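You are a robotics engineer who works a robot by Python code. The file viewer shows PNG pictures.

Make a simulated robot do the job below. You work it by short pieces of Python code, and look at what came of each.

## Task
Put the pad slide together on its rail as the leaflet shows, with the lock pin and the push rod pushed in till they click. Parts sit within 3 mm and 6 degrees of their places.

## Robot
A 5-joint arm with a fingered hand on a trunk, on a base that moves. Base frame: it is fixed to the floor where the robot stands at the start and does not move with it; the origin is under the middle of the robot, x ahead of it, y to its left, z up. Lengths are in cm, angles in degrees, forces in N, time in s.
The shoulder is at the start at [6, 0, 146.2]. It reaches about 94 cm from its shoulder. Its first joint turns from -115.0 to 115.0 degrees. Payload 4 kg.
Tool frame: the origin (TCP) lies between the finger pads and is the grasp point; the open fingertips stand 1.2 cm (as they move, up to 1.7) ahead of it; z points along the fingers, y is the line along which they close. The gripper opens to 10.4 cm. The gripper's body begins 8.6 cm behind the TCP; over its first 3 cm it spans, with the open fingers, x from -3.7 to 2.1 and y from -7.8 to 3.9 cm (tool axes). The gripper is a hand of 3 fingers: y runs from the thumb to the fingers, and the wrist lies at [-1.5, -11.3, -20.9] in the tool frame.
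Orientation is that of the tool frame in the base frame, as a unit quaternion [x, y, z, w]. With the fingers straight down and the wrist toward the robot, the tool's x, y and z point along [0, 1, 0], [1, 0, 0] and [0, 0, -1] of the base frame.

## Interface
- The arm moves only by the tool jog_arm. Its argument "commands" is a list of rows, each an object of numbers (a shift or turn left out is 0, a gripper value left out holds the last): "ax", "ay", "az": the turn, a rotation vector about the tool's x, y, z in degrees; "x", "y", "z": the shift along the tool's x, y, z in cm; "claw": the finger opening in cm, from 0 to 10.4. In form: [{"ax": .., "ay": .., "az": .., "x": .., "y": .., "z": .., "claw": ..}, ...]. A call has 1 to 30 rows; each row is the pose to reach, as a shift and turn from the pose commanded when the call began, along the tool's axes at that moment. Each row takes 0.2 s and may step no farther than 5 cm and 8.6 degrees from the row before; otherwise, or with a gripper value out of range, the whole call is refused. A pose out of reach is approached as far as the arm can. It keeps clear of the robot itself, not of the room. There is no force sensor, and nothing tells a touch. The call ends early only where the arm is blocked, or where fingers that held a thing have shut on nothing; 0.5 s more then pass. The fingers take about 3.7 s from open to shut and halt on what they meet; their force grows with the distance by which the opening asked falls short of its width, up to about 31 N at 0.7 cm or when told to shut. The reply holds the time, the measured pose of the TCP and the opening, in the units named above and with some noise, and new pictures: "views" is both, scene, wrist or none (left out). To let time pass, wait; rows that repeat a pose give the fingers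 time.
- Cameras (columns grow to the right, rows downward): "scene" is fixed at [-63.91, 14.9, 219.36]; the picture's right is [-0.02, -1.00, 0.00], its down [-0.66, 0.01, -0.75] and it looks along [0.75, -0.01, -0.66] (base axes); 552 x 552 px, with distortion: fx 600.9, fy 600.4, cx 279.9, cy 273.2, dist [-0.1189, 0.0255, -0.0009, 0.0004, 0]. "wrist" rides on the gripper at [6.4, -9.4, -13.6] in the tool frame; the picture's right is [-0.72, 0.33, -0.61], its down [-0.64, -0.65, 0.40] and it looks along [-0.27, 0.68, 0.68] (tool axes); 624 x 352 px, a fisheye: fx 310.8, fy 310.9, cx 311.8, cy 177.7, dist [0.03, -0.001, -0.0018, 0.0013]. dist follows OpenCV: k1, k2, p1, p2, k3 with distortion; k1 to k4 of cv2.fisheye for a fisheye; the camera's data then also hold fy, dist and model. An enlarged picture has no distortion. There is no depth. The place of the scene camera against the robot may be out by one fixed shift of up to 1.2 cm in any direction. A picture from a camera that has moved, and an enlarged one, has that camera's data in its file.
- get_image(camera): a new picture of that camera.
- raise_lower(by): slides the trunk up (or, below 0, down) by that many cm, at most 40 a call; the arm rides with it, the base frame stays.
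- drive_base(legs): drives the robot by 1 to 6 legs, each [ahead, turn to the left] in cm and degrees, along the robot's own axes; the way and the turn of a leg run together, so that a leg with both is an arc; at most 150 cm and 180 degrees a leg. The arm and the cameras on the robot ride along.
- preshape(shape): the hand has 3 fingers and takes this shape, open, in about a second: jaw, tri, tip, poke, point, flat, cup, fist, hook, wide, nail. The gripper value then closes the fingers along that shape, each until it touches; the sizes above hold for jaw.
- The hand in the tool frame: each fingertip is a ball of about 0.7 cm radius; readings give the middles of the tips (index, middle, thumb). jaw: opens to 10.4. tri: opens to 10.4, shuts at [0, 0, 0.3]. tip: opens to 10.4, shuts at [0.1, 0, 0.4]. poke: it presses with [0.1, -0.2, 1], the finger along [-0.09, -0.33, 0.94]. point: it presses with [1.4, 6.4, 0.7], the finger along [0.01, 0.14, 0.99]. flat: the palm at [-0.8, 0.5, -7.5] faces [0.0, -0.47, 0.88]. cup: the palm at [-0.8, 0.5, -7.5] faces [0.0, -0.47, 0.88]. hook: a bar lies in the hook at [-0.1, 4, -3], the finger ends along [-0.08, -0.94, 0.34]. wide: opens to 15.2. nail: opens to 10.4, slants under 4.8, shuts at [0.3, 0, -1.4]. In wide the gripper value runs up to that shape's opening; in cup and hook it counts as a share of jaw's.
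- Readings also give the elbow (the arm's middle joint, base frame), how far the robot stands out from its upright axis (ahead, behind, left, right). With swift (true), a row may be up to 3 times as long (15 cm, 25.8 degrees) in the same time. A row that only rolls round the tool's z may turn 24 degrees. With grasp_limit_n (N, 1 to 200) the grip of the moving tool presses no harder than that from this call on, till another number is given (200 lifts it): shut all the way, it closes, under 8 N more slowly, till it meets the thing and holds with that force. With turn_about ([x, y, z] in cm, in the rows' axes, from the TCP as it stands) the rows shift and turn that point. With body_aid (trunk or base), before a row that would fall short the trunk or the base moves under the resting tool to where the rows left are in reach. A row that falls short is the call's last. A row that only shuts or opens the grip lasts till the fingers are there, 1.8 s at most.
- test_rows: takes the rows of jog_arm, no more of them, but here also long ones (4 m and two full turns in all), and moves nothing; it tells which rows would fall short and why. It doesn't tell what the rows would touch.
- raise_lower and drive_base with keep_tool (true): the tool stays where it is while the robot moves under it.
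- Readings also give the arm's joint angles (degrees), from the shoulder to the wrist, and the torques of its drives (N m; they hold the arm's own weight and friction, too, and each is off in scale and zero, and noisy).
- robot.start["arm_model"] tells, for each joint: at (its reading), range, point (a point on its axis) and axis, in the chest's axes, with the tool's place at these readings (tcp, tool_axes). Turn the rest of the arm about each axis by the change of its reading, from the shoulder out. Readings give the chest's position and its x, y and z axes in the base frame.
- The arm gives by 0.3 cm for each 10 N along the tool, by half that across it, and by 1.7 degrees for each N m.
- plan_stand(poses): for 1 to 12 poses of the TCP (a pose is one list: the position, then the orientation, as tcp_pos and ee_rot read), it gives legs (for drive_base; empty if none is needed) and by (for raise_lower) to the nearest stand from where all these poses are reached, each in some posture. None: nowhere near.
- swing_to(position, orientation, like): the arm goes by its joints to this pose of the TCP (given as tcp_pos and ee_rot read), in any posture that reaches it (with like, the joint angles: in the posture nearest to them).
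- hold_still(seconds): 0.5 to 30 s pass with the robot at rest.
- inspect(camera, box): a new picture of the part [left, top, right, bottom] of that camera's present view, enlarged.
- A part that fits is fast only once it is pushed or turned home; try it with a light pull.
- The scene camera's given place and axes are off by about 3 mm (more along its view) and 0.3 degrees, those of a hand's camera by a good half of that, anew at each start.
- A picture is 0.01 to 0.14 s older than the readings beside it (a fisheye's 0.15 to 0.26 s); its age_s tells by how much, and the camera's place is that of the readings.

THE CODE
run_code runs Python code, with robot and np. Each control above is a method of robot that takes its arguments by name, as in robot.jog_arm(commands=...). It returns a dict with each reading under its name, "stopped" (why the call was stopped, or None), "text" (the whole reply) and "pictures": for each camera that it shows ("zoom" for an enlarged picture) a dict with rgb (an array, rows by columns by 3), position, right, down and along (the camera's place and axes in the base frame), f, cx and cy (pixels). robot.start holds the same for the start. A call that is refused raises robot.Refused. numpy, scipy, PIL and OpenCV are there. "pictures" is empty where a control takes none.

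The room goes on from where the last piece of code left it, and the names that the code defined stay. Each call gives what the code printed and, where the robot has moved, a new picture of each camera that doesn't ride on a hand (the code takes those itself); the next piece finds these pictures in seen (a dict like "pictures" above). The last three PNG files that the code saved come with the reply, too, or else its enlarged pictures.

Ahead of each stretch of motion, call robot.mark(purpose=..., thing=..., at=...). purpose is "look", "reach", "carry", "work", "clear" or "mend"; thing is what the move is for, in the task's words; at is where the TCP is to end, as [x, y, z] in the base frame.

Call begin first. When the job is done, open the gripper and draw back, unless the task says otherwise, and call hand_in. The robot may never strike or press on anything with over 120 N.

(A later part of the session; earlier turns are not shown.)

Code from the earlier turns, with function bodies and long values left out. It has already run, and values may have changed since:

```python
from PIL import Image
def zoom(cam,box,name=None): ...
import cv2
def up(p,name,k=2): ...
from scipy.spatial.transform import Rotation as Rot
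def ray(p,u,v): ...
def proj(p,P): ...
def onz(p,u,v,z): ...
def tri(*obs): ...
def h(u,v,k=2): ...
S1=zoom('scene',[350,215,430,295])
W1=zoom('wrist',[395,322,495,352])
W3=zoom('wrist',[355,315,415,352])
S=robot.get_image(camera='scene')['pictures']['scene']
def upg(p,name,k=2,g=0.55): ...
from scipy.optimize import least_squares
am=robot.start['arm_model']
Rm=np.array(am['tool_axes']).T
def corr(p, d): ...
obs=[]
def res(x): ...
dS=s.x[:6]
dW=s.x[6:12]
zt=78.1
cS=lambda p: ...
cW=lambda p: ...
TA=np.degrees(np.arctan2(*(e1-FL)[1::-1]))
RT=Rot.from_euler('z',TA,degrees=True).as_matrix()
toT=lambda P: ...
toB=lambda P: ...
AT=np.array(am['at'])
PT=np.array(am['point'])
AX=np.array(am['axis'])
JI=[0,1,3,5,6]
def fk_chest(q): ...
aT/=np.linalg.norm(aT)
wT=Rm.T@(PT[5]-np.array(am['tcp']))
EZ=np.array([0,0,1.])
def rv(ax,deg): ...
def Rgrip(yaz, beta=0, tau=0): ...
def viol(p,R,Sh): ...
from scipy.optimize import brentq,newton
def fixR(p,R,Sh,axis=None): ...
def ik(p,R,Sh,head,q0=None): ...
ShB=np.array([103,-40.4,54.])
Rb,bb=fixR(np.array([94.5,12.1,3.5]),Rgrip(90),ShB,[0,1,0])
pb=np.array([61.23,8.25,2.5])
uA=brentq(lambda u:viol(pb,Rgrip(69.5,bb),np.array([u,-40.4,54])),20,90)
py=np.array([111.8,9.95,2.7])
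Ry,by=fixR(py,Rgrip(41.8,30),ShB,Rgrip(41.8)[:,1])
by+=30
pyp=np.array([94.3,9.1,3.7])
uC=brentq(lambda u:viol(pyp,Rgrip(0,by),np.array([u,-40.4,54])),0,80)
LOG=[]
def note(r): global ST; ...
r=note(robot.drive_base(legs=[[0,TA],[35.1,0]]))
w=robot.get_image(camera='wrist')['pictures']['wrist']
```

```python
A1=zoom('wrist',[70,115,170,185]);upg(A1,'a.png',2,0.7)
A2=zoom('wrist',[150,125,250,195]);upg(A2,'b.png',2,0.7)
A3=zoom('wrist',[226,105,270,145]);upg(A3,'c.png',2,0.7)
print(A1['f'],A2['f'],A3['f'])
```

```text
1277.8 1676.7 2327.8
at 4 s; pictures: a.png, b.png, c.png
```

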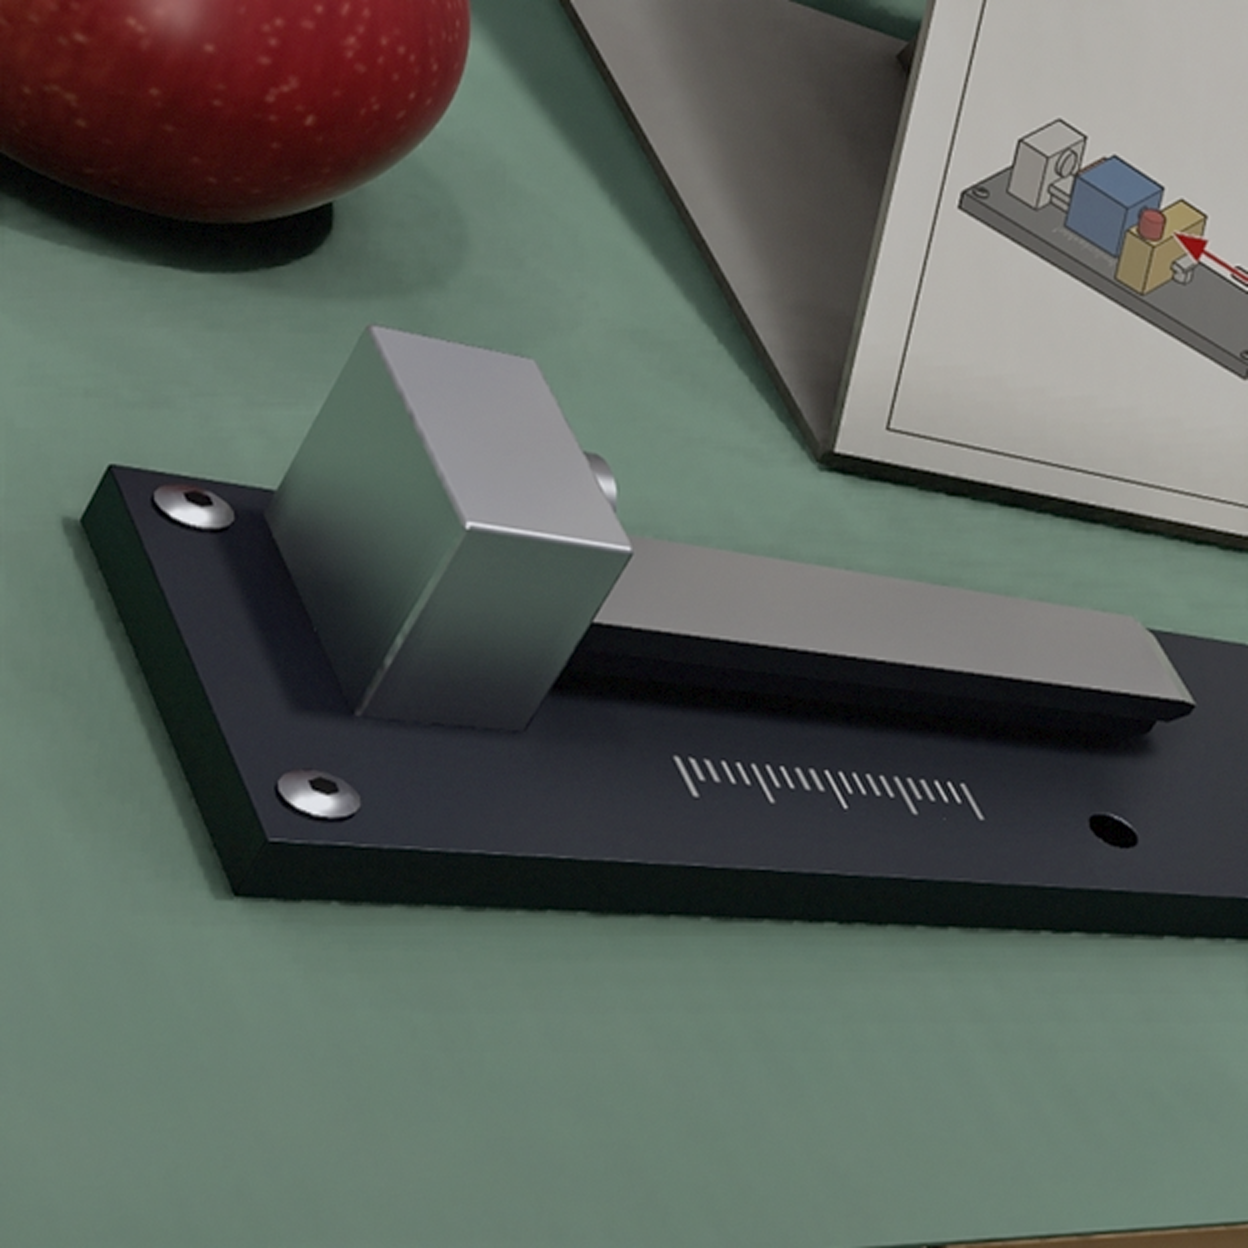

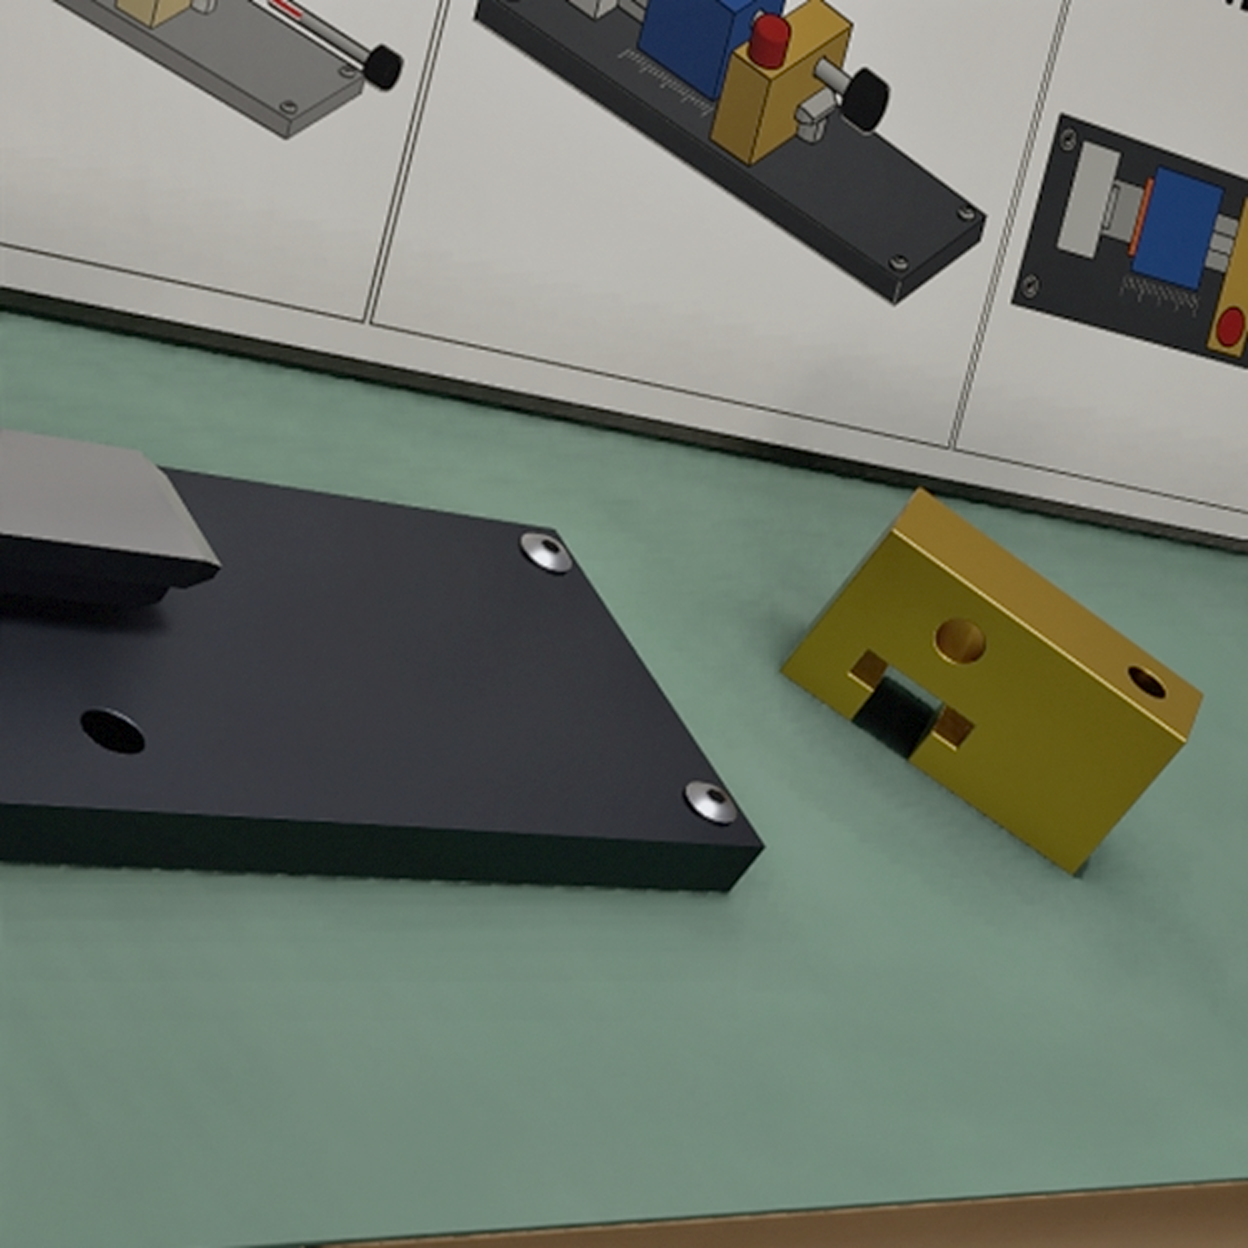

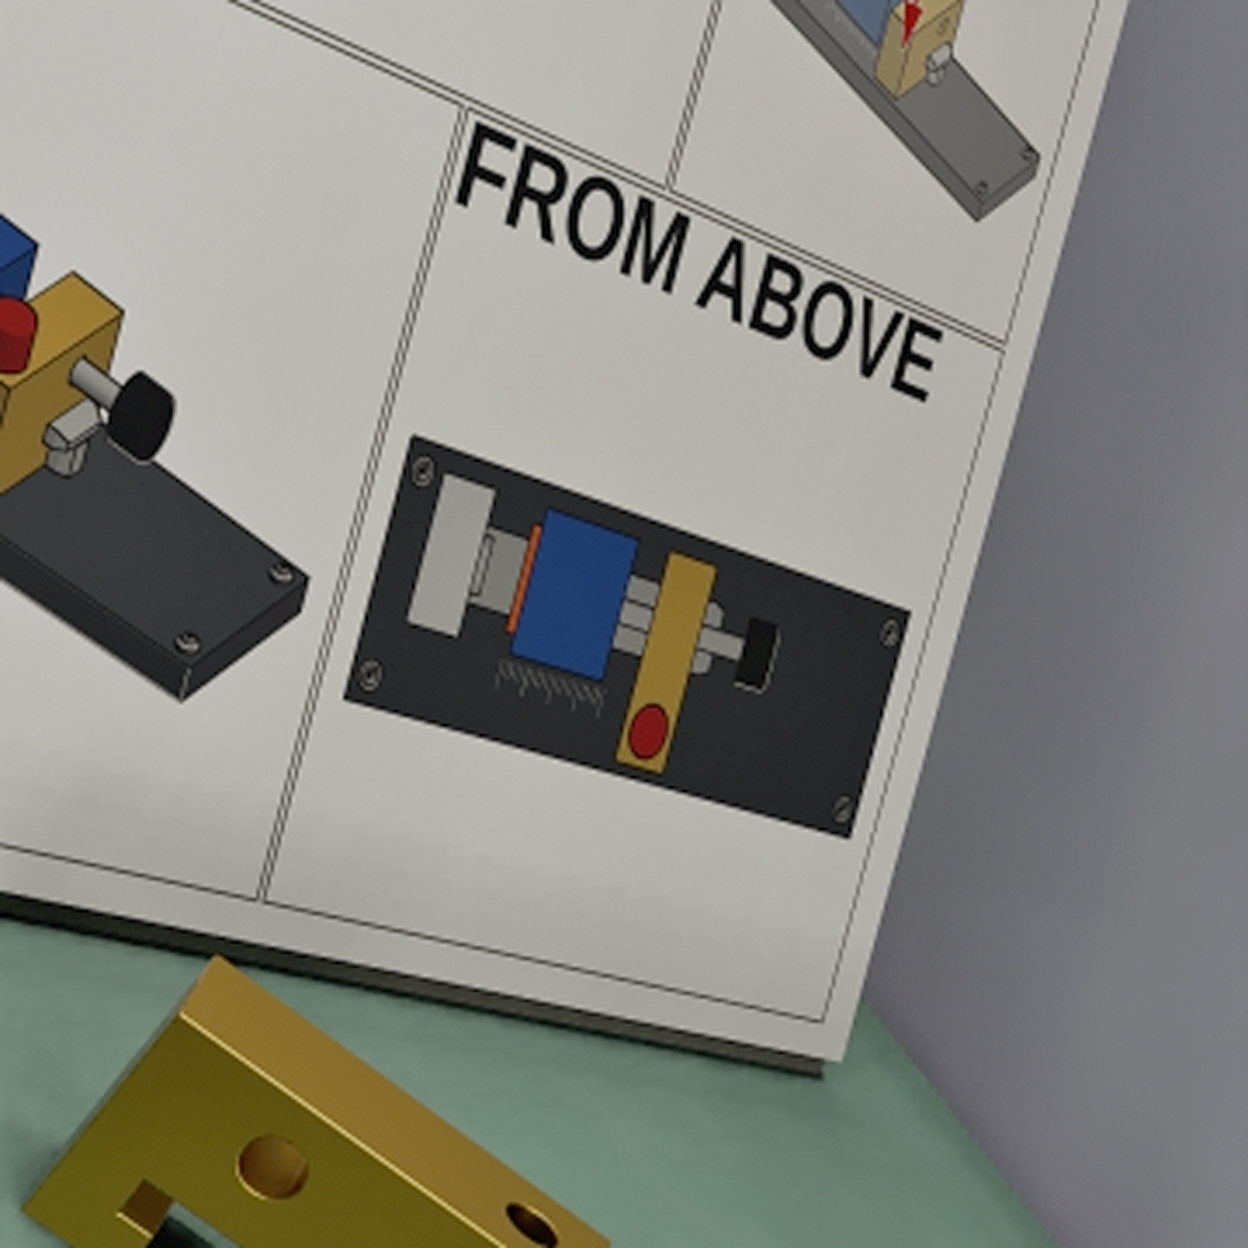

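```python
pts={'screwBR':[(S1,(447,494)),(W1,(686,765)),(A2,(550,547))],'screwFR':[(S1,(641,596)),(W1,(829,1017)),(A2,(716,797))],
'hole':[(S1,(376,792)),(W1,(595,899)),(A2,(113,731))],'pFR':[(S1,(685,606)),(W1,(855,1063)),(A2,(765,847))],'pBR':[(S1,(437,475)),(W1,(672,741)),(A2,(555,529))],
'pBL':[(W1,(165,494)),(A1,(110,464))],'pFL':[(W1,(320,846)),(A1,(268,840))],'screwBL':[(W1,(207,533)),(A1,(198,499))],'screwFL':[(W1,(331,804)),(A1,(323,786))],
'anvTFL':[(W1,(441,648)),(A1,(466,524))],'anvTFR':[(W1,(492,672)),(A1,(633,549))],'anvTBL':[(W1,(344,459)),(A1,(371,324))],
'sc0':[(W1,(415,789)),(A1,(675,756))],'sc20o':[(S1,(317,842)),(W1,(542,876)),(A1,(982,819))],
'Ytl':[(S1,(615,337)),(W1,(883,808)),(A2,(893,528))],'Ytr':[(S1,(875,342)),(W1,(1082,1049)),(A2,(1186,742))],'Ybr':[(S1,(856,453)),(W1,(967,1112)),(A2,(1075,876))],'Ybl':[(S1,(601,447)),(W1,(772,875)),(A2,(782,669))],'Ytlb':[(S1,(608,283)),(W1,(877,769)),(A2,(920,487))],'Ytrb':[(S1,(864,288)),(A2,(1204,696))],'Yhole':[(S1,(697,370)),(W1,(914,905)),(A2,(960,641))],'Yph':[(S1,(825,313)),(W1,(1043,982)),(A2,(1147,682))]}
def cc(p): return cS(p) if p['position'][2]>200 else cW(p)
for n,o in pts.items():
    X,e=tri(*[(cc(p),*h(*a)) for p,a in o]);print(n,toT(X),e)
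src=np.float32([(344,698),(850,838),(911,611),(413,435)]);L=25.1;Wd=8.1
Hh=cv2.getPerspectiveTransform(src,np.float32([(0,0),(L,0),(L,Wd),(0,Wd)]))
for n,a in dict(anvFL=(408,623),anvFR=(457,637),blueFL=(512,654),blueFR=(604,680),blueBL=(549,509),yFL=(616,760),yFR=(662,774),yBL=(670,551),pin=(648,731),knobFL=(735,684),knobFR=(765,692),knobBL=(752,617),pad=(507,631),button=(481,597)).items():
    print(n,cv2.perspectiveTransform(np.float32([[a]]),Hh)[0,0])
M=np.array([[45,0,30],[0,-45,400],[0,0,1.]])@Hh
Image.fromarray(cv2.warpPerspective(np.array(Image.open('c.png')),M,(1200,440),flags=cv2.INTER_CUBIC)).save('a.png')
SB=zoom('scene',[300,260,370,330]);upg(SB,'b.png',2,0.7)
```

```text
screwBR [101.29  14.22   1.41] [0.15 0.04 0.15]
screwFR [101.33   8.     1.4 ] [0.14 0.06 0.16]
hole [90.46  8.66  1.23] [0.18 0.02 0.17]
pFR [102.09   7.14   1.12] [0.14 0.01 0.15]
pBR [102.08  15.12   1.13] [0.15 0.01 0.14]
pBL [76.72 14.89  1.28] [0.03 0.03]
pFL [76.71  6.96  1.23] [0. 0.]
screwBL [77.49 14.02  1.54] [0.02 0.02]
screwFL [77.47  7.83  1.55] [0.01 0.01]
anvTFL [78.4   9.67  5.25] [0.02 0.02]
anvTFR [80.62  9.7   5.25] [0.01 0.01]
anvTBL [78.44 14.17  5.25] [0.01 0.01]
sc0 [82.77  9.42  1.34] [0.02 0.02]
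sc20o [87.83  8.61  1.29] [0.19 0.03 0.16]
Ytl [107.08  13.19   3.94] [0.1  0.04 0.13]
Ytr [111.76   8.06   3.81] [0.1  0.04 0.13]
Ybr [111.7    7.99   0.04] [0.1  0.05 0.13]
Ybl [107.15  13.17   0.09] [0.14 0.04 0.15]
Ytlb [108.9   14.7    3.91] [0.12 0.06 0.14]
Ytrb [113.8    9.74   3.62] [0.09 0.09]
Yhole [108.7   11.52   2.76] [0.12 0.03 0.14]
Yph [111.82   9.69   3.87] [0.1  0.04 0.14]
anvFL [1.79 2.7 ]
anvFR [3.97 2.72]
blueFL [6.51 2.71]
blueFR [10.89  2.76]
blueBL [6.45 7.34]
yFL [12.42  0.41]
yFR [14.76  0.38]
yBL [12.35  7.34]
pin [13.55  1.6 ]
knobFL [17.12  3.89]
knobFR [18.7   3.93]
knobBL [17.08  6.16]
pad [6.03 3.35]
button [4.54 4.11]
at 4 s; pictures: a.png, b.png
```

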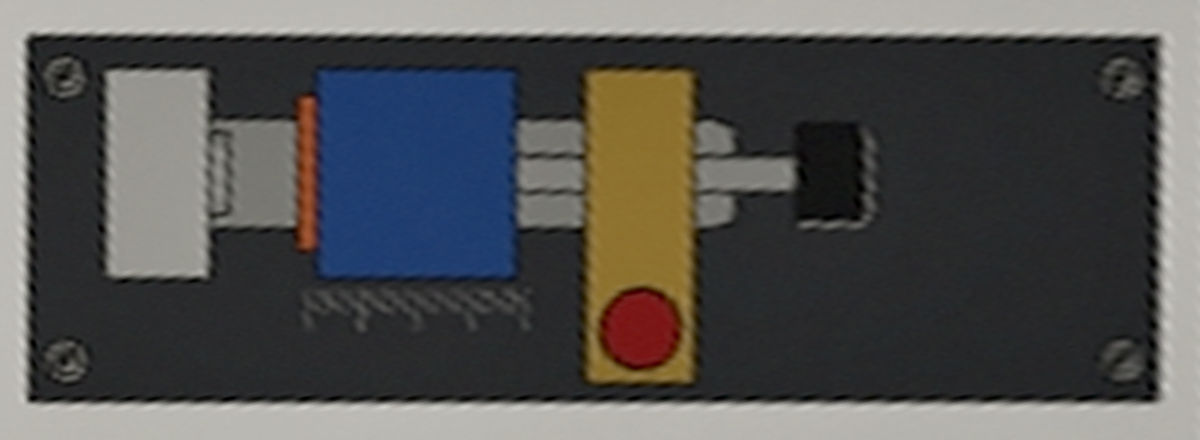

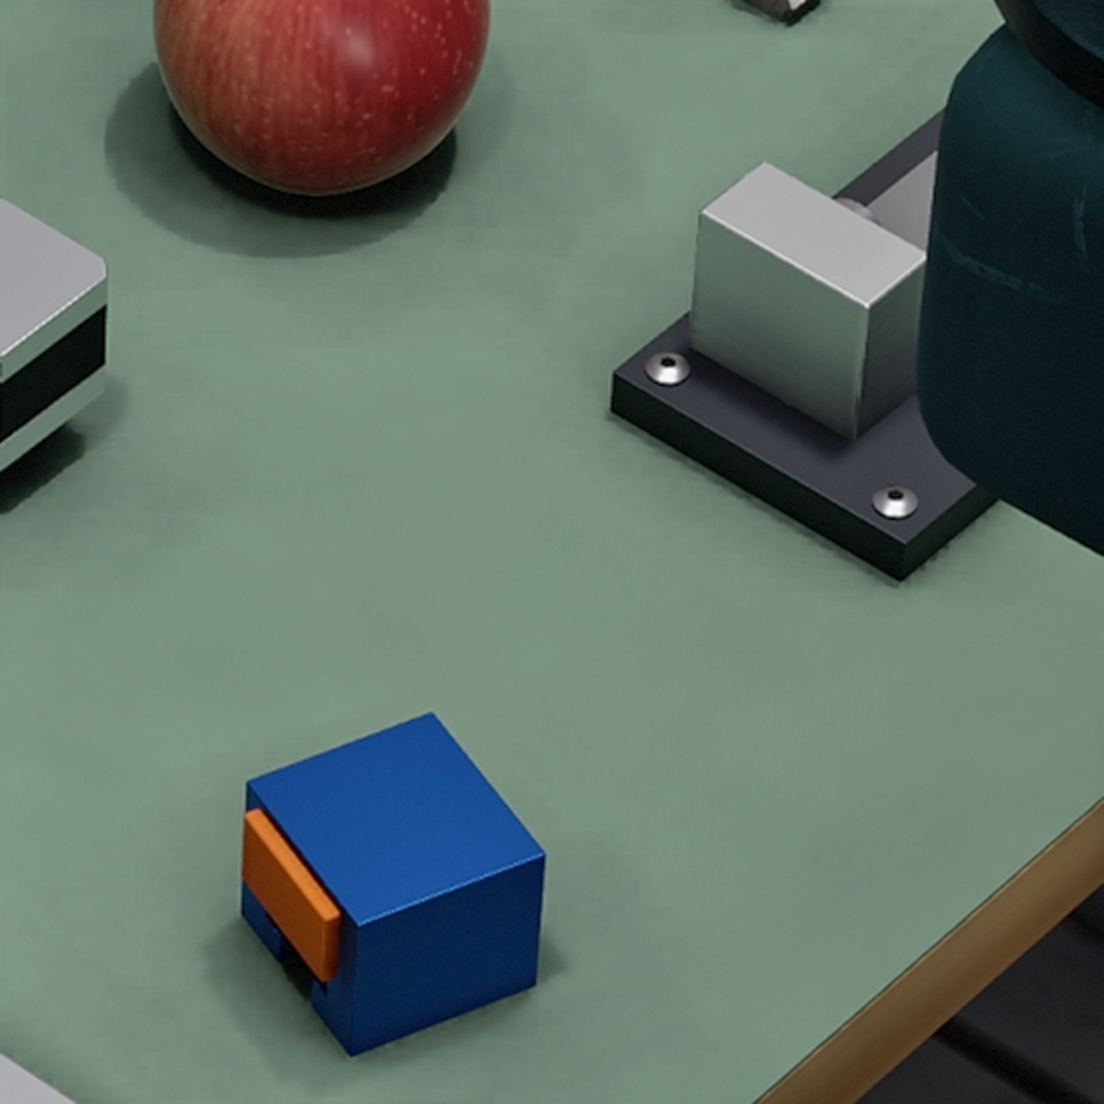

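```python
for n,ps,a,pw,b,t in obs:
    if n not in pts and n!='cornerFR': pts[n]=[(ps,((a[0]+.5)*2-.5,(a[1]+.5)*2-.5)),(pw,((b[0]+.5)*2-.5,(b[1]+.5)*2-.5))]
def add(p,**kw):
    for n,a in kw.items(): pts.setdefault(n,[]).append((p,a))
add(SB,pBL=(612,372),pFL=(905,541),screwBL=(668,362),screwFL=(896,496),anvTFL=(867,308),anvTBL=(700,211),Bt1=(247,781),Bt2=(358,923),Bt3=(546,854),Bt4=(432,712),Bb1=(242,914),Bb2=(352,1056),Bb3=(536,986))
add(W3,Bt1=(531,439),Bt2=(574,752),Bt3=(844,982),Bt4=(782,655),Bb1=(305,605),Bb2=(329,921),Bb3=(596,1146))
levels={'table':['Ybr','Ybl','tablecornerBL','H base fr bot','FL','Bb1','Bb2','Bb3'],'plate':['hole','pFR','pBR','pBL','pFL','sc0','sc20o'],'screw':['screwBR','screwFR','screwBL','screwFL'],'top':['Ytl','Ytr','Ytlb','Ytrb','Yph','Bt1','Bt2','Bt3','Bt4']}
isS=lambda p:p['position'][2]>200
def BA(show=True):
    global dS,dW,XP,LV
    names=[n for n in pts if len(pts[n])>=2]
    def f(x,out=False):
        cache={}
        def c(p):
            if id(p) not in cache: cache[id(p)]=corr(p,x[:6] if isS(p) else x[6:12])
            return cache[id(p)]
        r=[];X={}
        for n in names:
            rs=[ray(c(p),*h(*a)) for p,a in pts[n]]
            sg=[0.035 if isS(p) else 0.01+0.0004*np.linalg.norm(p['position']-XP0[n]) for p,a in pts[n]]
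            A=np.zeros((3,3));b=np.zeros(3)
            for (o,d),s_ in zip(rs,sg):
                M=(np.eye(3)-np.outer(d,d))/s_**2;A+=M;b+=M@o
            X[n]=np.linalg.solve(A,b)
            e=[np.cross(X[n]-o,d) for o,d in rs]
            for ee,s_ in zip(e,sg): r+=list(ee/s_)
            if out: print(n,toT(X[n]),np.array([np.linalg.norm(k) for k in e]))
        for i,(k,l) in enumerate(levels.items()):
            r+=[(X[n][2]-x[12+i])/0.03 for n in l if n in X]
        r+=list(x[:3]/0.7)+list(x[3:6]/0.3)+list(x[6:9]/0.2)+list(x[9:12]/0.2)
        return (np.array(r),X)
    XP0={n:tri(*[(cc(p),*h(*a)) for p,a in pts[n]])[0] for n in names}
    s=least_squares(lambda x:f(x)[0],np.r_[dS,dW,78,79,79.3,82]);dS=s.x[:6];dW=s.x[6:12];LV=s.x[12:]
    XP=f(s.x,show)[1];print(s.x,'rms',np.sqrt(np.mean(s.fun**2)),'sd',np.sqrt(np.diag(np.linalg.inv(s.jac.T@s.jac))))
BA()
```

```text
screwBR [100.81  14.14   1.4 ] [0.   0.02 0.01]
screwFR [100.8    7.94   1.43] [0.02 0.03 0.01]
hole [90.09  8.63  1.2 ] [0.   0.01 0.01]
pFR [101.54   7.05   1.16] [0.02 0.03 0.01]
pBR [101.58  15.01   1.12] [0.03 0.06 0.02]
pBL [76.62 14.98  1.18] [0.01 0.01 0.02]
pFL [76.65  7.07  1.16] [0.04 0.02 0.04]
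screwBL [77.4  14.1   1.46] [0.02 0.01 0.01]
screwFL [77.38  7.91  1.48] [0.01 0.01 0.01]
anvTFL [78.31  9.75  5.17] [0.01 0.02 0.03]
anvTFR [80.56  9.81  5.16] [0.01 0.  ]
anvTBL [78.35 14.27  5.15] [0.02 0.02 0.02]
sc0 [82.68  9.52  1.25] [0. 0.]
sc20o [87.49  8.59  1.26] [0.01 0.01 0.  ]
Ytl [106.51  13.09   3.94] [0.02 0.01 0.03]
Ytr [111.07   7.94   3.86] [0.01 0.03 0.02]
Ybr [111.05   7.88   0.09] [0.02 0.07 0.04]
Ybl [106.59  13.07   0.11] [0.01 0.02 0.02]
Ytlb [108.31  14.59   3.91] [0.01 0.03 0.02]
Ytrb [112.84   9.44   3.86] [0.02 0.03]
Yhole [108.09  11.41   2.79] [0.01 0.02 0.01]
Yph [111.16   9.58   3.91] [0.01 0.02 0.02]
tablecornerBL [-0.08 51.67  0.05] [0. 0.]
H tlb [ 4.71 49.25  3.39] [0. 0.]
H tlf [ 4.81 45.36  3.39] [0.01 0.02]
H trf [ 9.67 45.35  3.44] [0. 0.]
H trb [ 9.62 49.3   3.43] [0.02 0.02]
H base fr top [ 9.9  34.62  0.75] [0.02 0.02]
H base fr bot [ 9.9  34.54  0.11] [0. 0.]
FL [-0.09  0.    0.01] [0.01 0.01]
Bt1 [59.65 11.06  3.9 ] [0. 0.]
Bt2 [58.15  6.86  3.86] [0.01 0.01]
Bt3 [62.16  5.3   3.9 ] [0. 0.]
Bt4 [63.71  9.55  3.91] [0.01 0.01]
Bb1 [59.64 11.02  0.06] [0.01 0.01]
Bb2 [58.15  6.83  0.02] [0.02 0.02]
Bb3 [62.15  5.29  0.07] [0.01 0.01]
[-1.    0.35  1.13 -0.27 -0.2   0.2   0.02 -0.1   0.01 -0.17 -0.24 -0.16 78.17 79.29 79.54 81.99] rms 0.4668203782005381 sd [0.26 0.29 0.32 0.07 0.1  0.09 0.17 0.17 0.17 0.08 0.08 0.04 0.22 0.22 0.22 0.22]
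at 4 s; pictures: none, as the robot has not moved
```

```python
tC=np.array([6.4,-9.37,-13.57]);RC=Rot.from_matrix(np.array([[-0.7192,0.3264,-0.6134],[-0.6411,-0.6519,0.4049],[-0.2678,0.6844,0.6782]]).T).as_matrix()
def pose_of(pic):
    Rc=Rot.from_matrix(np.stack([pic['right'],pic['down'],pic['along']],1)).as_matrix()
    R=Rc@RC.T;p=pic['position']-R@tC
    return toT(p),RT.T@R
CAL=[]
def look(name=None):
    global WP
    WP=robot.get_image(camera='wrist')['pictures']['wrist']
    if name: upg(WP,name,2,0.7)
    p,R=pose_of(WP)
    Rr=RT.T@Rot.from_quat(ST['ee_rot']).as_matrix()
    CAL.append(np.r_[ST['time'],R.T@(toT(ST['tcp_pos'])-p),np.degrees(Rot.from_matrix(R.T@Rr).as_rotvec())])
    return p,R
SHL=[]
def shoulder(reset=False):
    global SH,HEAD
    if reset: SHL.clear()
    ca=np.array(ST['chest axes']);s=toT(np.array(ST['chest position'])+6*ca[0])
    x,y,hd=ST['robot x, y, heading'];s2=toT(np.array([x,y,0])+6*ca[0]);s2[2]=s[2]
    SHL.append((s+s2)/2);SH=np.mean(SHL,0);SH[2]=s[2];HEAD=hd-TA
def sync():
    global CMD
    CMD=look();shoulder(True)
from scipy.spatial.transform import Slerp
from scipy.interpolate import PchipInterpolator
def path(wps,v=3.5,w=6.,axis=None,ease=True):
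    P=np.array([CMD[0]]+[a[0] for a in wps],float);Rs=Rot.from_matrix([CMD[1]]+[a[1] for a in wps])
    d=np.maximum(np.maximum(np.linalg.norm(np.diff(P,axis=0),axis=1)/v,np.degrees((Rs[:-1].inv()*Rs[1:]).magnitude())/w),1e-3)
    s=np.r_[0,np.cumsum(d)];n=max(1,int(np.ceil(s[-1]*(1.25 if ease else 1))))
    t=np.arange(1,n+1)/n
    if ease: t=0.5*t+0.5*(3*t**2-2*t**3)
    ss=np.clip(t*s[-1],0,s[-1]);Pi=PchipInterpolator(s,P)(ss);Ri=Slerp(s,Rs)(ss).as_matrix()
    return [(p,fixR(p,R,SH,(R[:,1] if isinstance(axis,str) else axis))[0]) for p,R in zip(Pi,Ri)]
def rows_of(poses,claw=None):
    p0,R0=CMD;out=[]
    for i,(p,R) in enumerate(poses):
        d=R0.T@(p-p0);a=np.degrees(Rot.from_matrix(R0.T@R).as_rotvec())
        row=dict(x=d[0],y=d[1],z=d[2],ax=a[0],ay=a[1],az=a[2]);row={k:round(float(x),3) for k,x in row.items()}
        c=claw[i] if isinstance(claw,(list,np.ndarray)) else claw
        if c is not None: row['claw']=float(c)
        out.append(row)
    return out
def run(poses,claw=None,test=True,**kw):
    global CMD
    rows=rows_of(poses,claw)
    assert len(rows)<=30,len(rows)
    if test:
        t=robot.test_rows(commands=rows)
        if 'row' in str(t.get('would fall short','')) and not str(t.get('would fall short','')).startswith('no'):
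            print(t['text']);raise RuntimeError('short')
    r=note(robot.jog_arm(commands=rows,**kw));shoulder()
    if r['stopped']: print(r['text'])
    CMD=poses[-1]
    p,R=look();print('rows',len(rows),'meas',p,'err',p-CMD[0],np.degrees(Rot.from_matrix(R@CMD[1].T).as_rotvec()))
    return r
sync();print(CMD[0],SH,viol(*CMD,SH),CAL)
pb=np.array([60.87,8.21,2.3])
Rb,bb=fixR(pb,Rgrip(69.6),SH,Rgrip(69.6)[:,1]);print(bb)
ps=path([(np.array([66,1.5,17.]),Rgrip(62,3,-6)),(pb+[0,0,6.0],Rb)])
print(len(ps),robot.test_rows(commands=rows_of(ps,7.5))['text'])
```

```text
[ 74.03 -20.91  23.99] [ 52.38 -39.85  68.21] -1.0563962984874014 [array([ 4.4 , -0.2 , -0.07, -0.17, -0.09, -0.06,  0.  ])]
6.0195606308637855
14 would fall short: row 5, 6, 7, 8, 9, 10, 11, 12 (row 5: the arm would meet the robot's body; short by 0.6 cm and 1.0 degrees; another posture of the arm reaches the last pose; with body_aid the robot looks for a place from which the rows are in reach)
fingertips at the last pose, as now bent (base frame): [[74.9, 3.2, 86.2], [75.7, 1.7, 85.9], [64.7, -2.5, 86.2]]
at 4 s; pictures: scene
```

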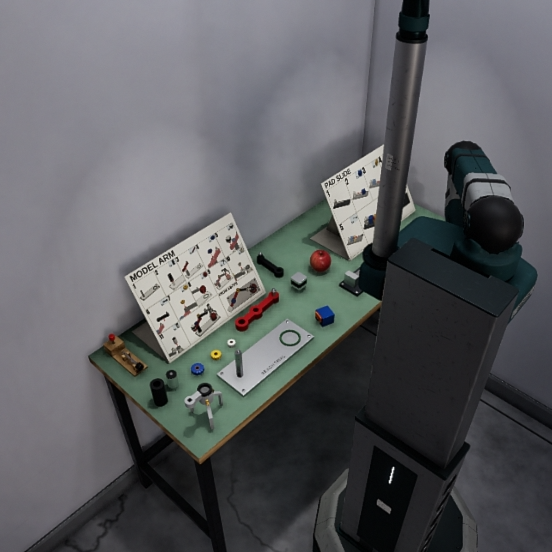

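```python
for p,R in ps: print(p,ik(p,R,SH,HEAD)[0])
def fkT(x,Sh=None,head=None):
    Sh=SH if Sh is None else Sh;head=HEAD if head is None else head
    q=np.zeros(7);q[JI]=x;P,Q,_=fk_chest(q);Rc=rv(EZ,head)
    return Rc@(P-[6,-0.02,0])+Sh,Rc@Q
def tj(x):
    t=robot.test_rows(commands=rows_of([fkT(x)]));return t['text'].split('\n')[0][:150]
def tjp(xs):
    q=ik(*CMD,SH,HEAD)[0];L=[]
    for x in xs:
        for s in np.linspace(0,1,8)[1:]: L.append(q+(np.array(x)-q)*s)
        q=np.array(x,float)
    t=robot.test_rows(commands=rows_of([fkT(x) for x in L]));return t['text'].split('\n')[0][:200]
for j1 in (-50,-76,-97,-109):
    print(j1,tjp([[-36,70,100,-30,0],[j1,70,100,-30,0],[j1,84,86,-30,0],[j1,112,58,-30,0]]))
```

```text
[ 73.62 -19.13  23.94] [ -39.85   90.5   137.29 -111.09    3.37]
[ 73.05 -16.87  23.77] [ -43.65   87.51  137.04 -105.89    3.95]
[ 72.33 -14.28  23.4 ] [-47.73  84.32 136.13 -99.43   4.62]
[ 71.48 -11.49  22.8 ] [-51.83  81.37 134.38 -92.11   5.3 ]
[70.51 -8.63 21.95] [-55.74  79.04 131.71 -84.37   5.94]
[69.45 -5.81 20.87] [-59.38  77.54 128.22 -76.59   6.46]
[68.31 -3.12 19.63] [-62.67  76.87 124.08 -69.04   6.84]
[67.13 -0.63 18.29] [-65.61  76.93 119.53 -61.88   7.05]
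[65.95  1.6  16.94] [-68.19  77.55 114.82 -55.27   7.14]
[64.76  3.53 15.31] [-70.41  79.5  109.86 -50.79   7.93]
[63.59  5.16 13.37] [-72.37  82.2  104.54 -46.88   8.62]
[62.52  6.48 11.41] [-74.03  85.11  99.35 -43.49   9.18]
[61.59  7.49  9.66] [-75.37  87.82  94.72 -40.65   9.63]
[60.87  8.21  8.3 ] [-76.37  90.01  91.03 -38.45   9.95]
-50 would fall short: row 27, 28 (row 27: the arm would meet the robot's body; short by 0.6 cm and 0.0 degrees; the last pose is in reach with the trunk moved by -5.0 cm; with body_aid the robot looks for
-76 would fall short: row 26, 27, 28 (row 26: the arm would meet the robot's body; short by 1.0 cm and 0.0 degrees; the last pose is in reach with the trunk moved by -5.0 cm; with body_aid the robot looks
-97 would fall short: row 26, 27, 28 (row 26: the arm would meet the robot's body; short by 0.8 cm and 0.0 degrees; the last pose is in reach with the trunk moved by -5.0 cm; with body_aid the robot looks
-109 would fall short: row 14, 15, 16, 17, 18, 19, 20, 21, 22, 23, 24, 25, 26, 27, 28 (row 14: the arm would meet the robot's body; short by 2.1 cm and 2.0 degrees; no clear posture reaches the last pose f
at 4 s; pictures: scene
```

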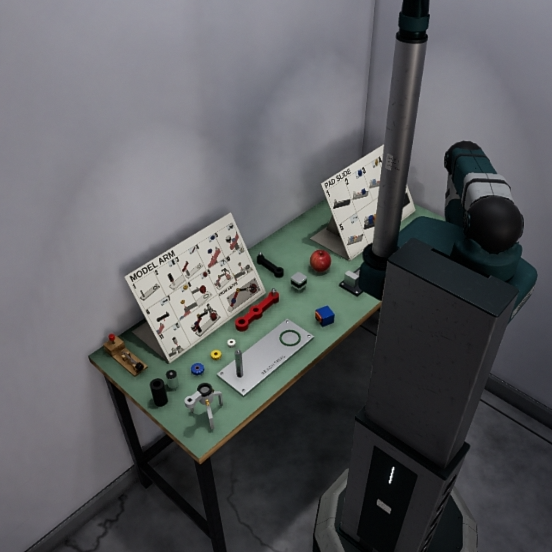

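```python
def jpath(target,n,lag=None):
    q0=ik(*CMD,SH,HEAD)[0];q1=ik(*target,SH,HEAD)[0];out=[]
    for t in np.arange(1,n+1)/n:
        s=0.4*t+0.6*(3*t*t-2*t**3);e=np.full(5,s)
        if lag is not None: e=s**np.array(lag,float)
        out.append(fkT(q0+(q1-q0)*e))
    out[-1]=target
    return out
def steps(ps):
    P=[CMD]+ps
    return max(np.linalg.norm(a[0]-b[0]) for a,b in zip(P,P[1:])),max(np.degrees(Rot.from_matrix(a[1].T@b[1]).magnitude()) for a,b in zip(P,P[1:]))
for lag in (1,1.5,2.2):
    ps=jpath((pb+[0,0,21.0],Rb),14,[lag,1,1,1,1])
    print(lag,steps(ps),robot.test_rows(commands=rows_of(ps,7.5))['text'].split('\n')[0])
print(np.array([p for p,R in ps]))
```

```text
1 (np.float64(3.169965294426754), np.float64(4.171653043748446)) every row is in reach
1.5 (np.float64(3.6783223613124223), np.float64(4.588382099450505)) every row is in reach
2.2 (np.float64(4.361735623328885), np.float64(5.230407102334224)) every row is in reach
[[ 74.63 -20.46  23.44]
 [ 75.39 -19.72  22.72]
 [ 76.27 -18.67  21.94]
 [ 77.13 -17.25  21.18]
 [ 77.81 -15.38  20.53]
 [ 78.15 -13.04  20.08]
 [ 77.97 -10.24  19.86]
 [ 77.08  -7.05  19.91]
 [ 75.41  -3.66  20.21]
 [ 72.96  -0.32  20.72]
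 [ 69.9    2.72  21.38]
 [ 66.56   5.22  22.1 ]
 [ 63.38   7.07  22.77]
 [ 60.87   8.21  23.3 ]]
at 4 s; pictures: scene
```

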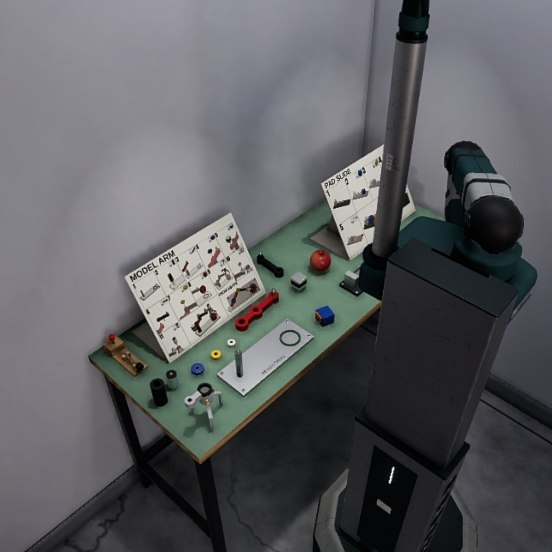

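```python
def zat(P,size,name=None,cam='wrist',k=2,g=0.7):
    pic=cW(WP) if cam=='wrist' else cS(S)
    u,v=proj(pic,toB(P))[0];Wm,Hm=(624,352) if cam=='wrist' else (552,552)
    box=[int(max(0,u-size/2)),int(max(0,v-size/2)),int(min(Wm,u+size/2)),int(min(Hm,v+size/2))]
    p=zoom(cam,box)
    if name: upg(p,name,k,g)
    return p
robot.mark(purpose='reach',thing='blue carriage of the pad slide',at=toB(pb).round(1).tolist())
run(jpath((pb+[0,0,21.0],Rb),12),7.5)
B0=zat([70,9,2],260,'a.png')
note(robot.raise_lower(by=-15));shoulder();CMD=(CMD[0]+[0,0,-15],CMD[1]);print(look()[0],CMD[0])
B1=zat([60.9,8.2,2],120,'b.png')
upg(WP,'c.png',2,0.7)
```

```text
t 7.2 stop None tcpT [61.02  8.21 23.33] open 7.75 base [ 46.41 -40.01] 1.16 q [-76.3  64.5 113.9 -36.    9.9] tq [ -0.81 -17.79  -1.79  -0.67   0.04]
rows 12 meas [60.92  8.32 23.39] err [0.05 0.11 0.09] [ 0.07 -0.12 -0.19]
t 9.6 stop None tcpT [61.05  8.3   8.39] open 7.75 base [ 46.41 -40.01] 1.16 q [-76.3  64.9 113.7 -36.2  10. ] tq [  0.29 -17.2   -2.19  -0.77   0.04]
[60.95  8.36  8.45] [60.87  8.21  8.3 ]
at 10 s; pictures: scene, a.png, b.png, c.png
```

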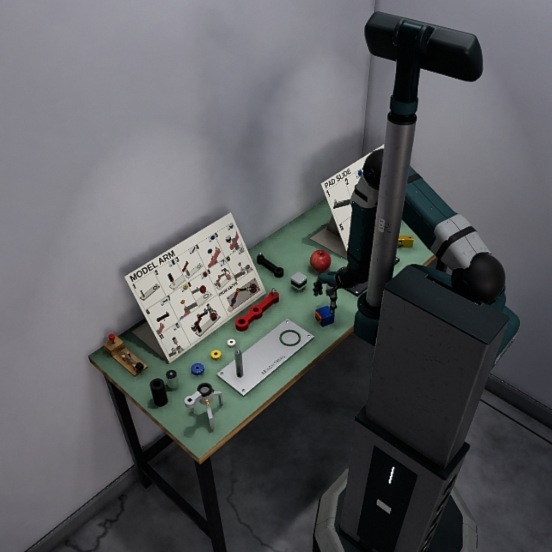

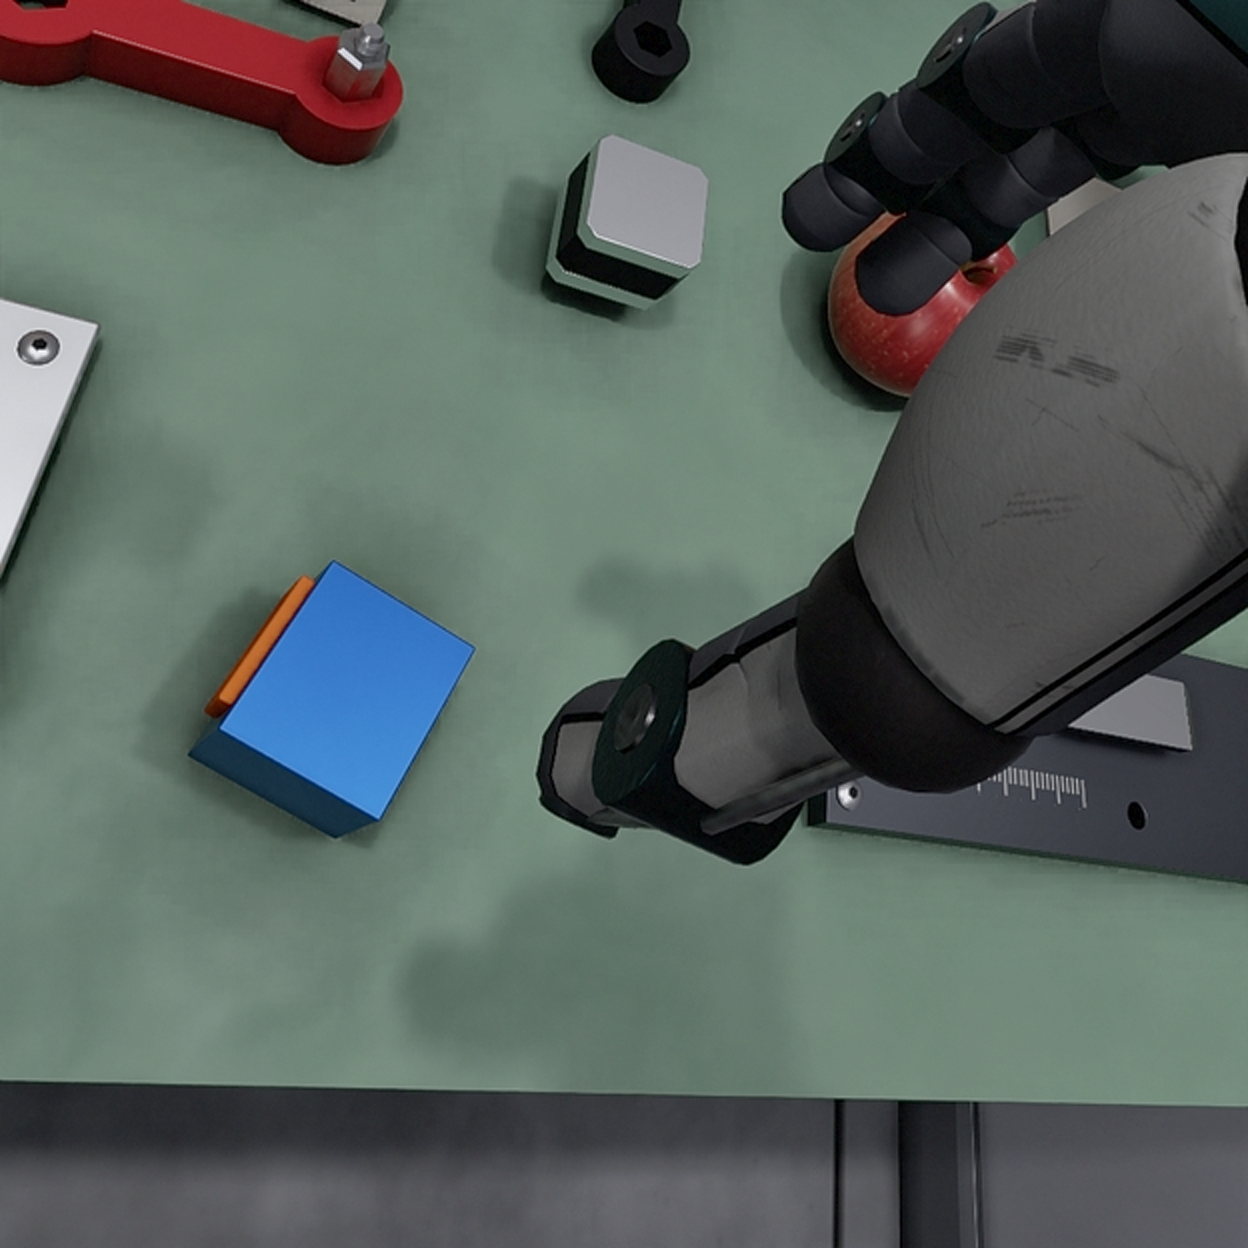

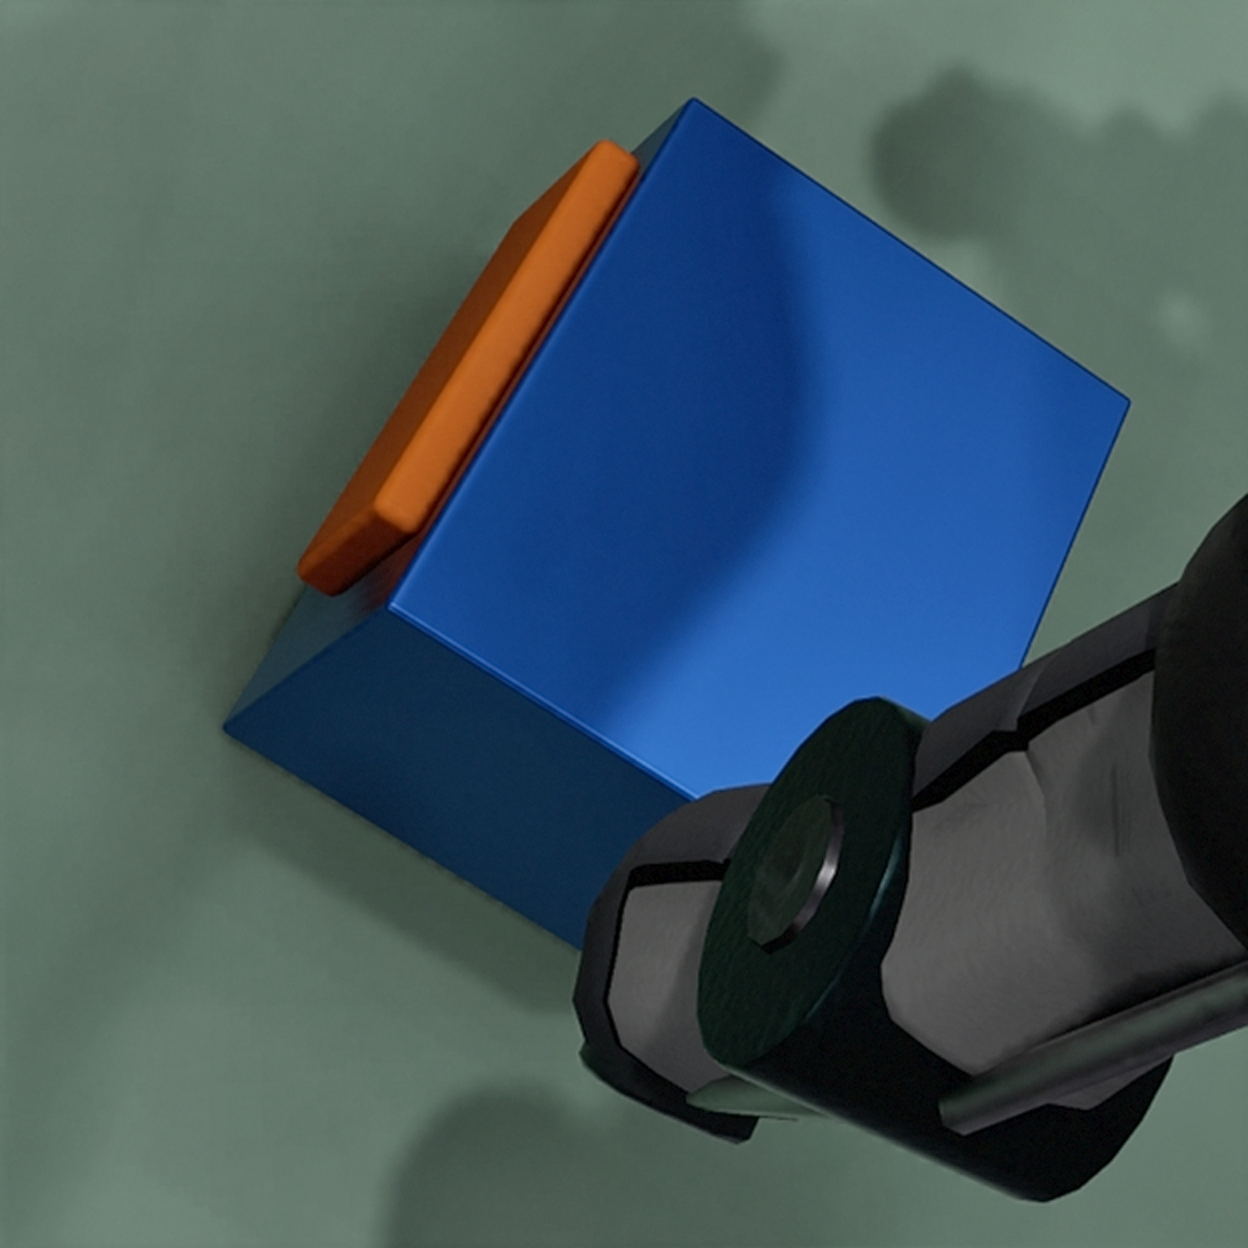

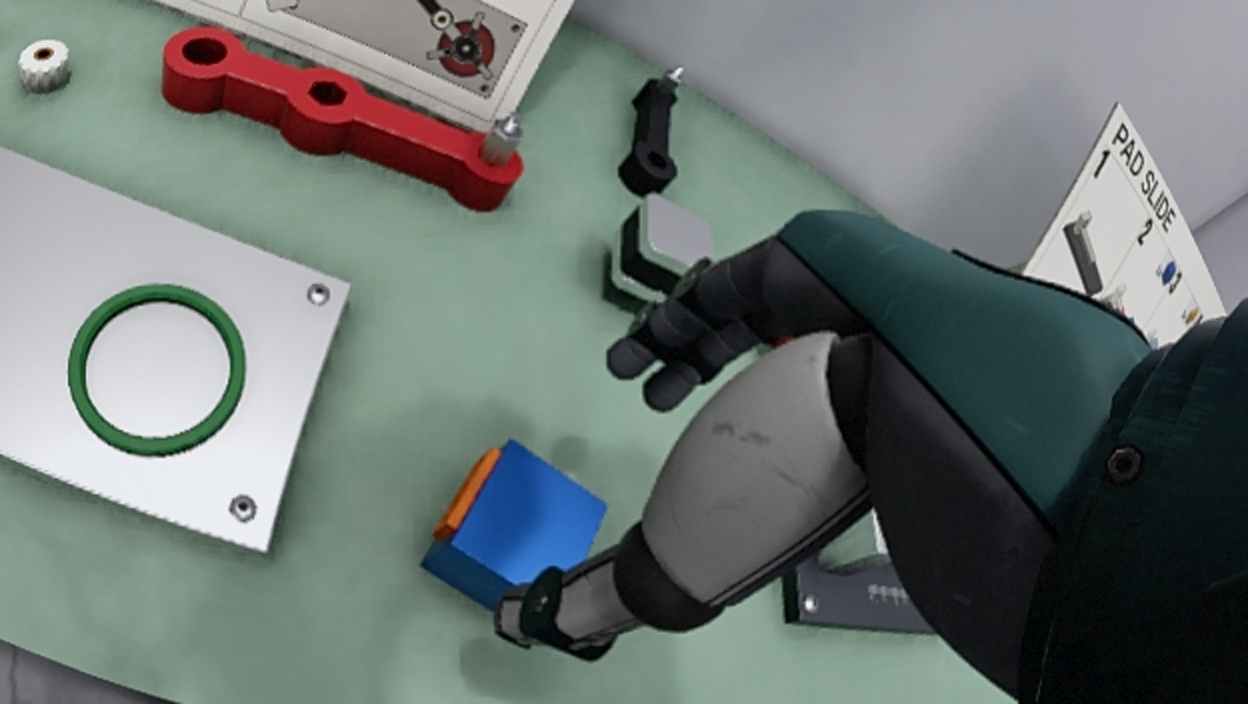

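```python
add(B0,Bt1=(333,560),Bt2=(219,727),Bt3=(379,821),Bt4=(476,649),Bb2=(188,755),Bb3=(335,839),hole=(1137,816),screwFL=(853,793),pFL=(828,824),sc20o=(1085,808))
add(B1,Bt1=(693,96),Bt2=(389,607),Bt4=(1132,401),Bb2=(221,728))
BA()
print(np.array(CAL))
```

```text
screwBR [100.28  11.17  -1.5 ] [0.01 0.01 0.01]
screwFR [100.13   5.1   -1.43] [0.03 0.04 0.01]
hole [90.09  6.21 -1.91] [0.16 0.13 0.06 0.16]
pFR [100.84   4.23  -1.68] [0.01 0.02 0.01]
pBR [101.05  12.01  -1.77] [0.03 0.07 0.02]
pBL [76.81 12.44 -1.87] [0.05 0.07 0.11]
pFL [76.71  4.73 -1.89] [0.07 0.07 0.04 0.05]
screwBL [77.56 11.57 -1.59] [0.02 0.06 0.08]
screwFL [77.5   5.63 -1.65] [0.11 0.07 0.1  0.09]
anvTFL [78.35  7.3   2.07] [0.03 0.07 0.12]
anvTFR [80.58  7.32  2.09] [0.01 0.  ]
anvTBL [78.46 11.71  2.03] [0.03 0.08 0.12]
sc0 [82.66  7.   -1.73] [0.02 0.01]
sc20o [87.54  6.21 -1.87] [0.16 0.13 0.05 0.14]
Ytl [105.8   10.06   1.01] [0.03 0.04 0.03]
Ytr [110.17   4.98   0.96] [0.02 0.04 0.03]
Ybr [110.17   4.91  -2.72] [0.01 0.06 0.05]
Ybl [105.9   10.04  -2.73] [0.02 0.01 0.02]
Ytlb [107.6   11.5    0.97] [0.01 0.02 0.02]
Ytrb [112.1    6.52   0.81] [0. 0.]
Yhole [107.32   8.4   -0.11] [0.01 0.03 0.02]
Yph [110.29   6.58   0.99] [0.02 0.05 0.04]
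tablecornerBL [ 2.21 48.69 -2.78] [0. 0.]
H tlb [ 6.8  46.31  0.45] [0. 0.]
H tlf [ 6.85 42.55  0.45] [0.01 0.02]
H trf [11.56 42.47  0.52] [0. 0.]
H trb [11.57 46.29  0.51] [0.02 0.03]
H base fr top [11.63 32.06 -2.08] [0.03 0.03]
H base fr bot [11.63 31.98 -2.69] [0.01 0.01]
FL [ 1.42 -1.32 -2.82] [0.01 0.01]
Bt1 [59.76  8.68  1.03] [0.06 0.05 0.44 0.25]
Bt2 [58.14  4.46  1.1 ] [0.06 0.1  0.4  0.26]
Bt3 [61.97  3.04  1.08] [0.14 0.09 0.1 ]
Bt4 [63.8   7.14  1.05] [0.06 0.09 0.37 0.25]
Bb1 [59.91  8.69 -2.86] [0.03 0.03]
Bb2 [58.13  4.41 -2.62] [0.05 0.12 0.37 0.25]
Bb3 [61.93  2.98 -2.6 ] [0.16 0.08 0.1 ]
[-1.95  4.33  7.25 -0.1   0.78  0.54 -1.71  3.31  0.77 -0.78  0.41 -0.06 75.37 76.28 76.56 79.1 ] rms 2.8281956530925023 sd [0.2  0.23 0.18 0.06 0.07 0.05 0.05 0.1  0.05 0.04 0.04 0.02 0.08 0.08 0.08 0.08]
[[ 4.4  -0.2  -0.07 -0.17 -0.09 -0.06  0.  ]
 [ 7.2  -0.13 -0.07  0.05 -0.08  0.02 -0.12]
 [ 9.6  -0.11 -0.03  0.05 -0.02  0.03 -0.09]]
at 10 s; pictures: none, as the robot has not moved
```

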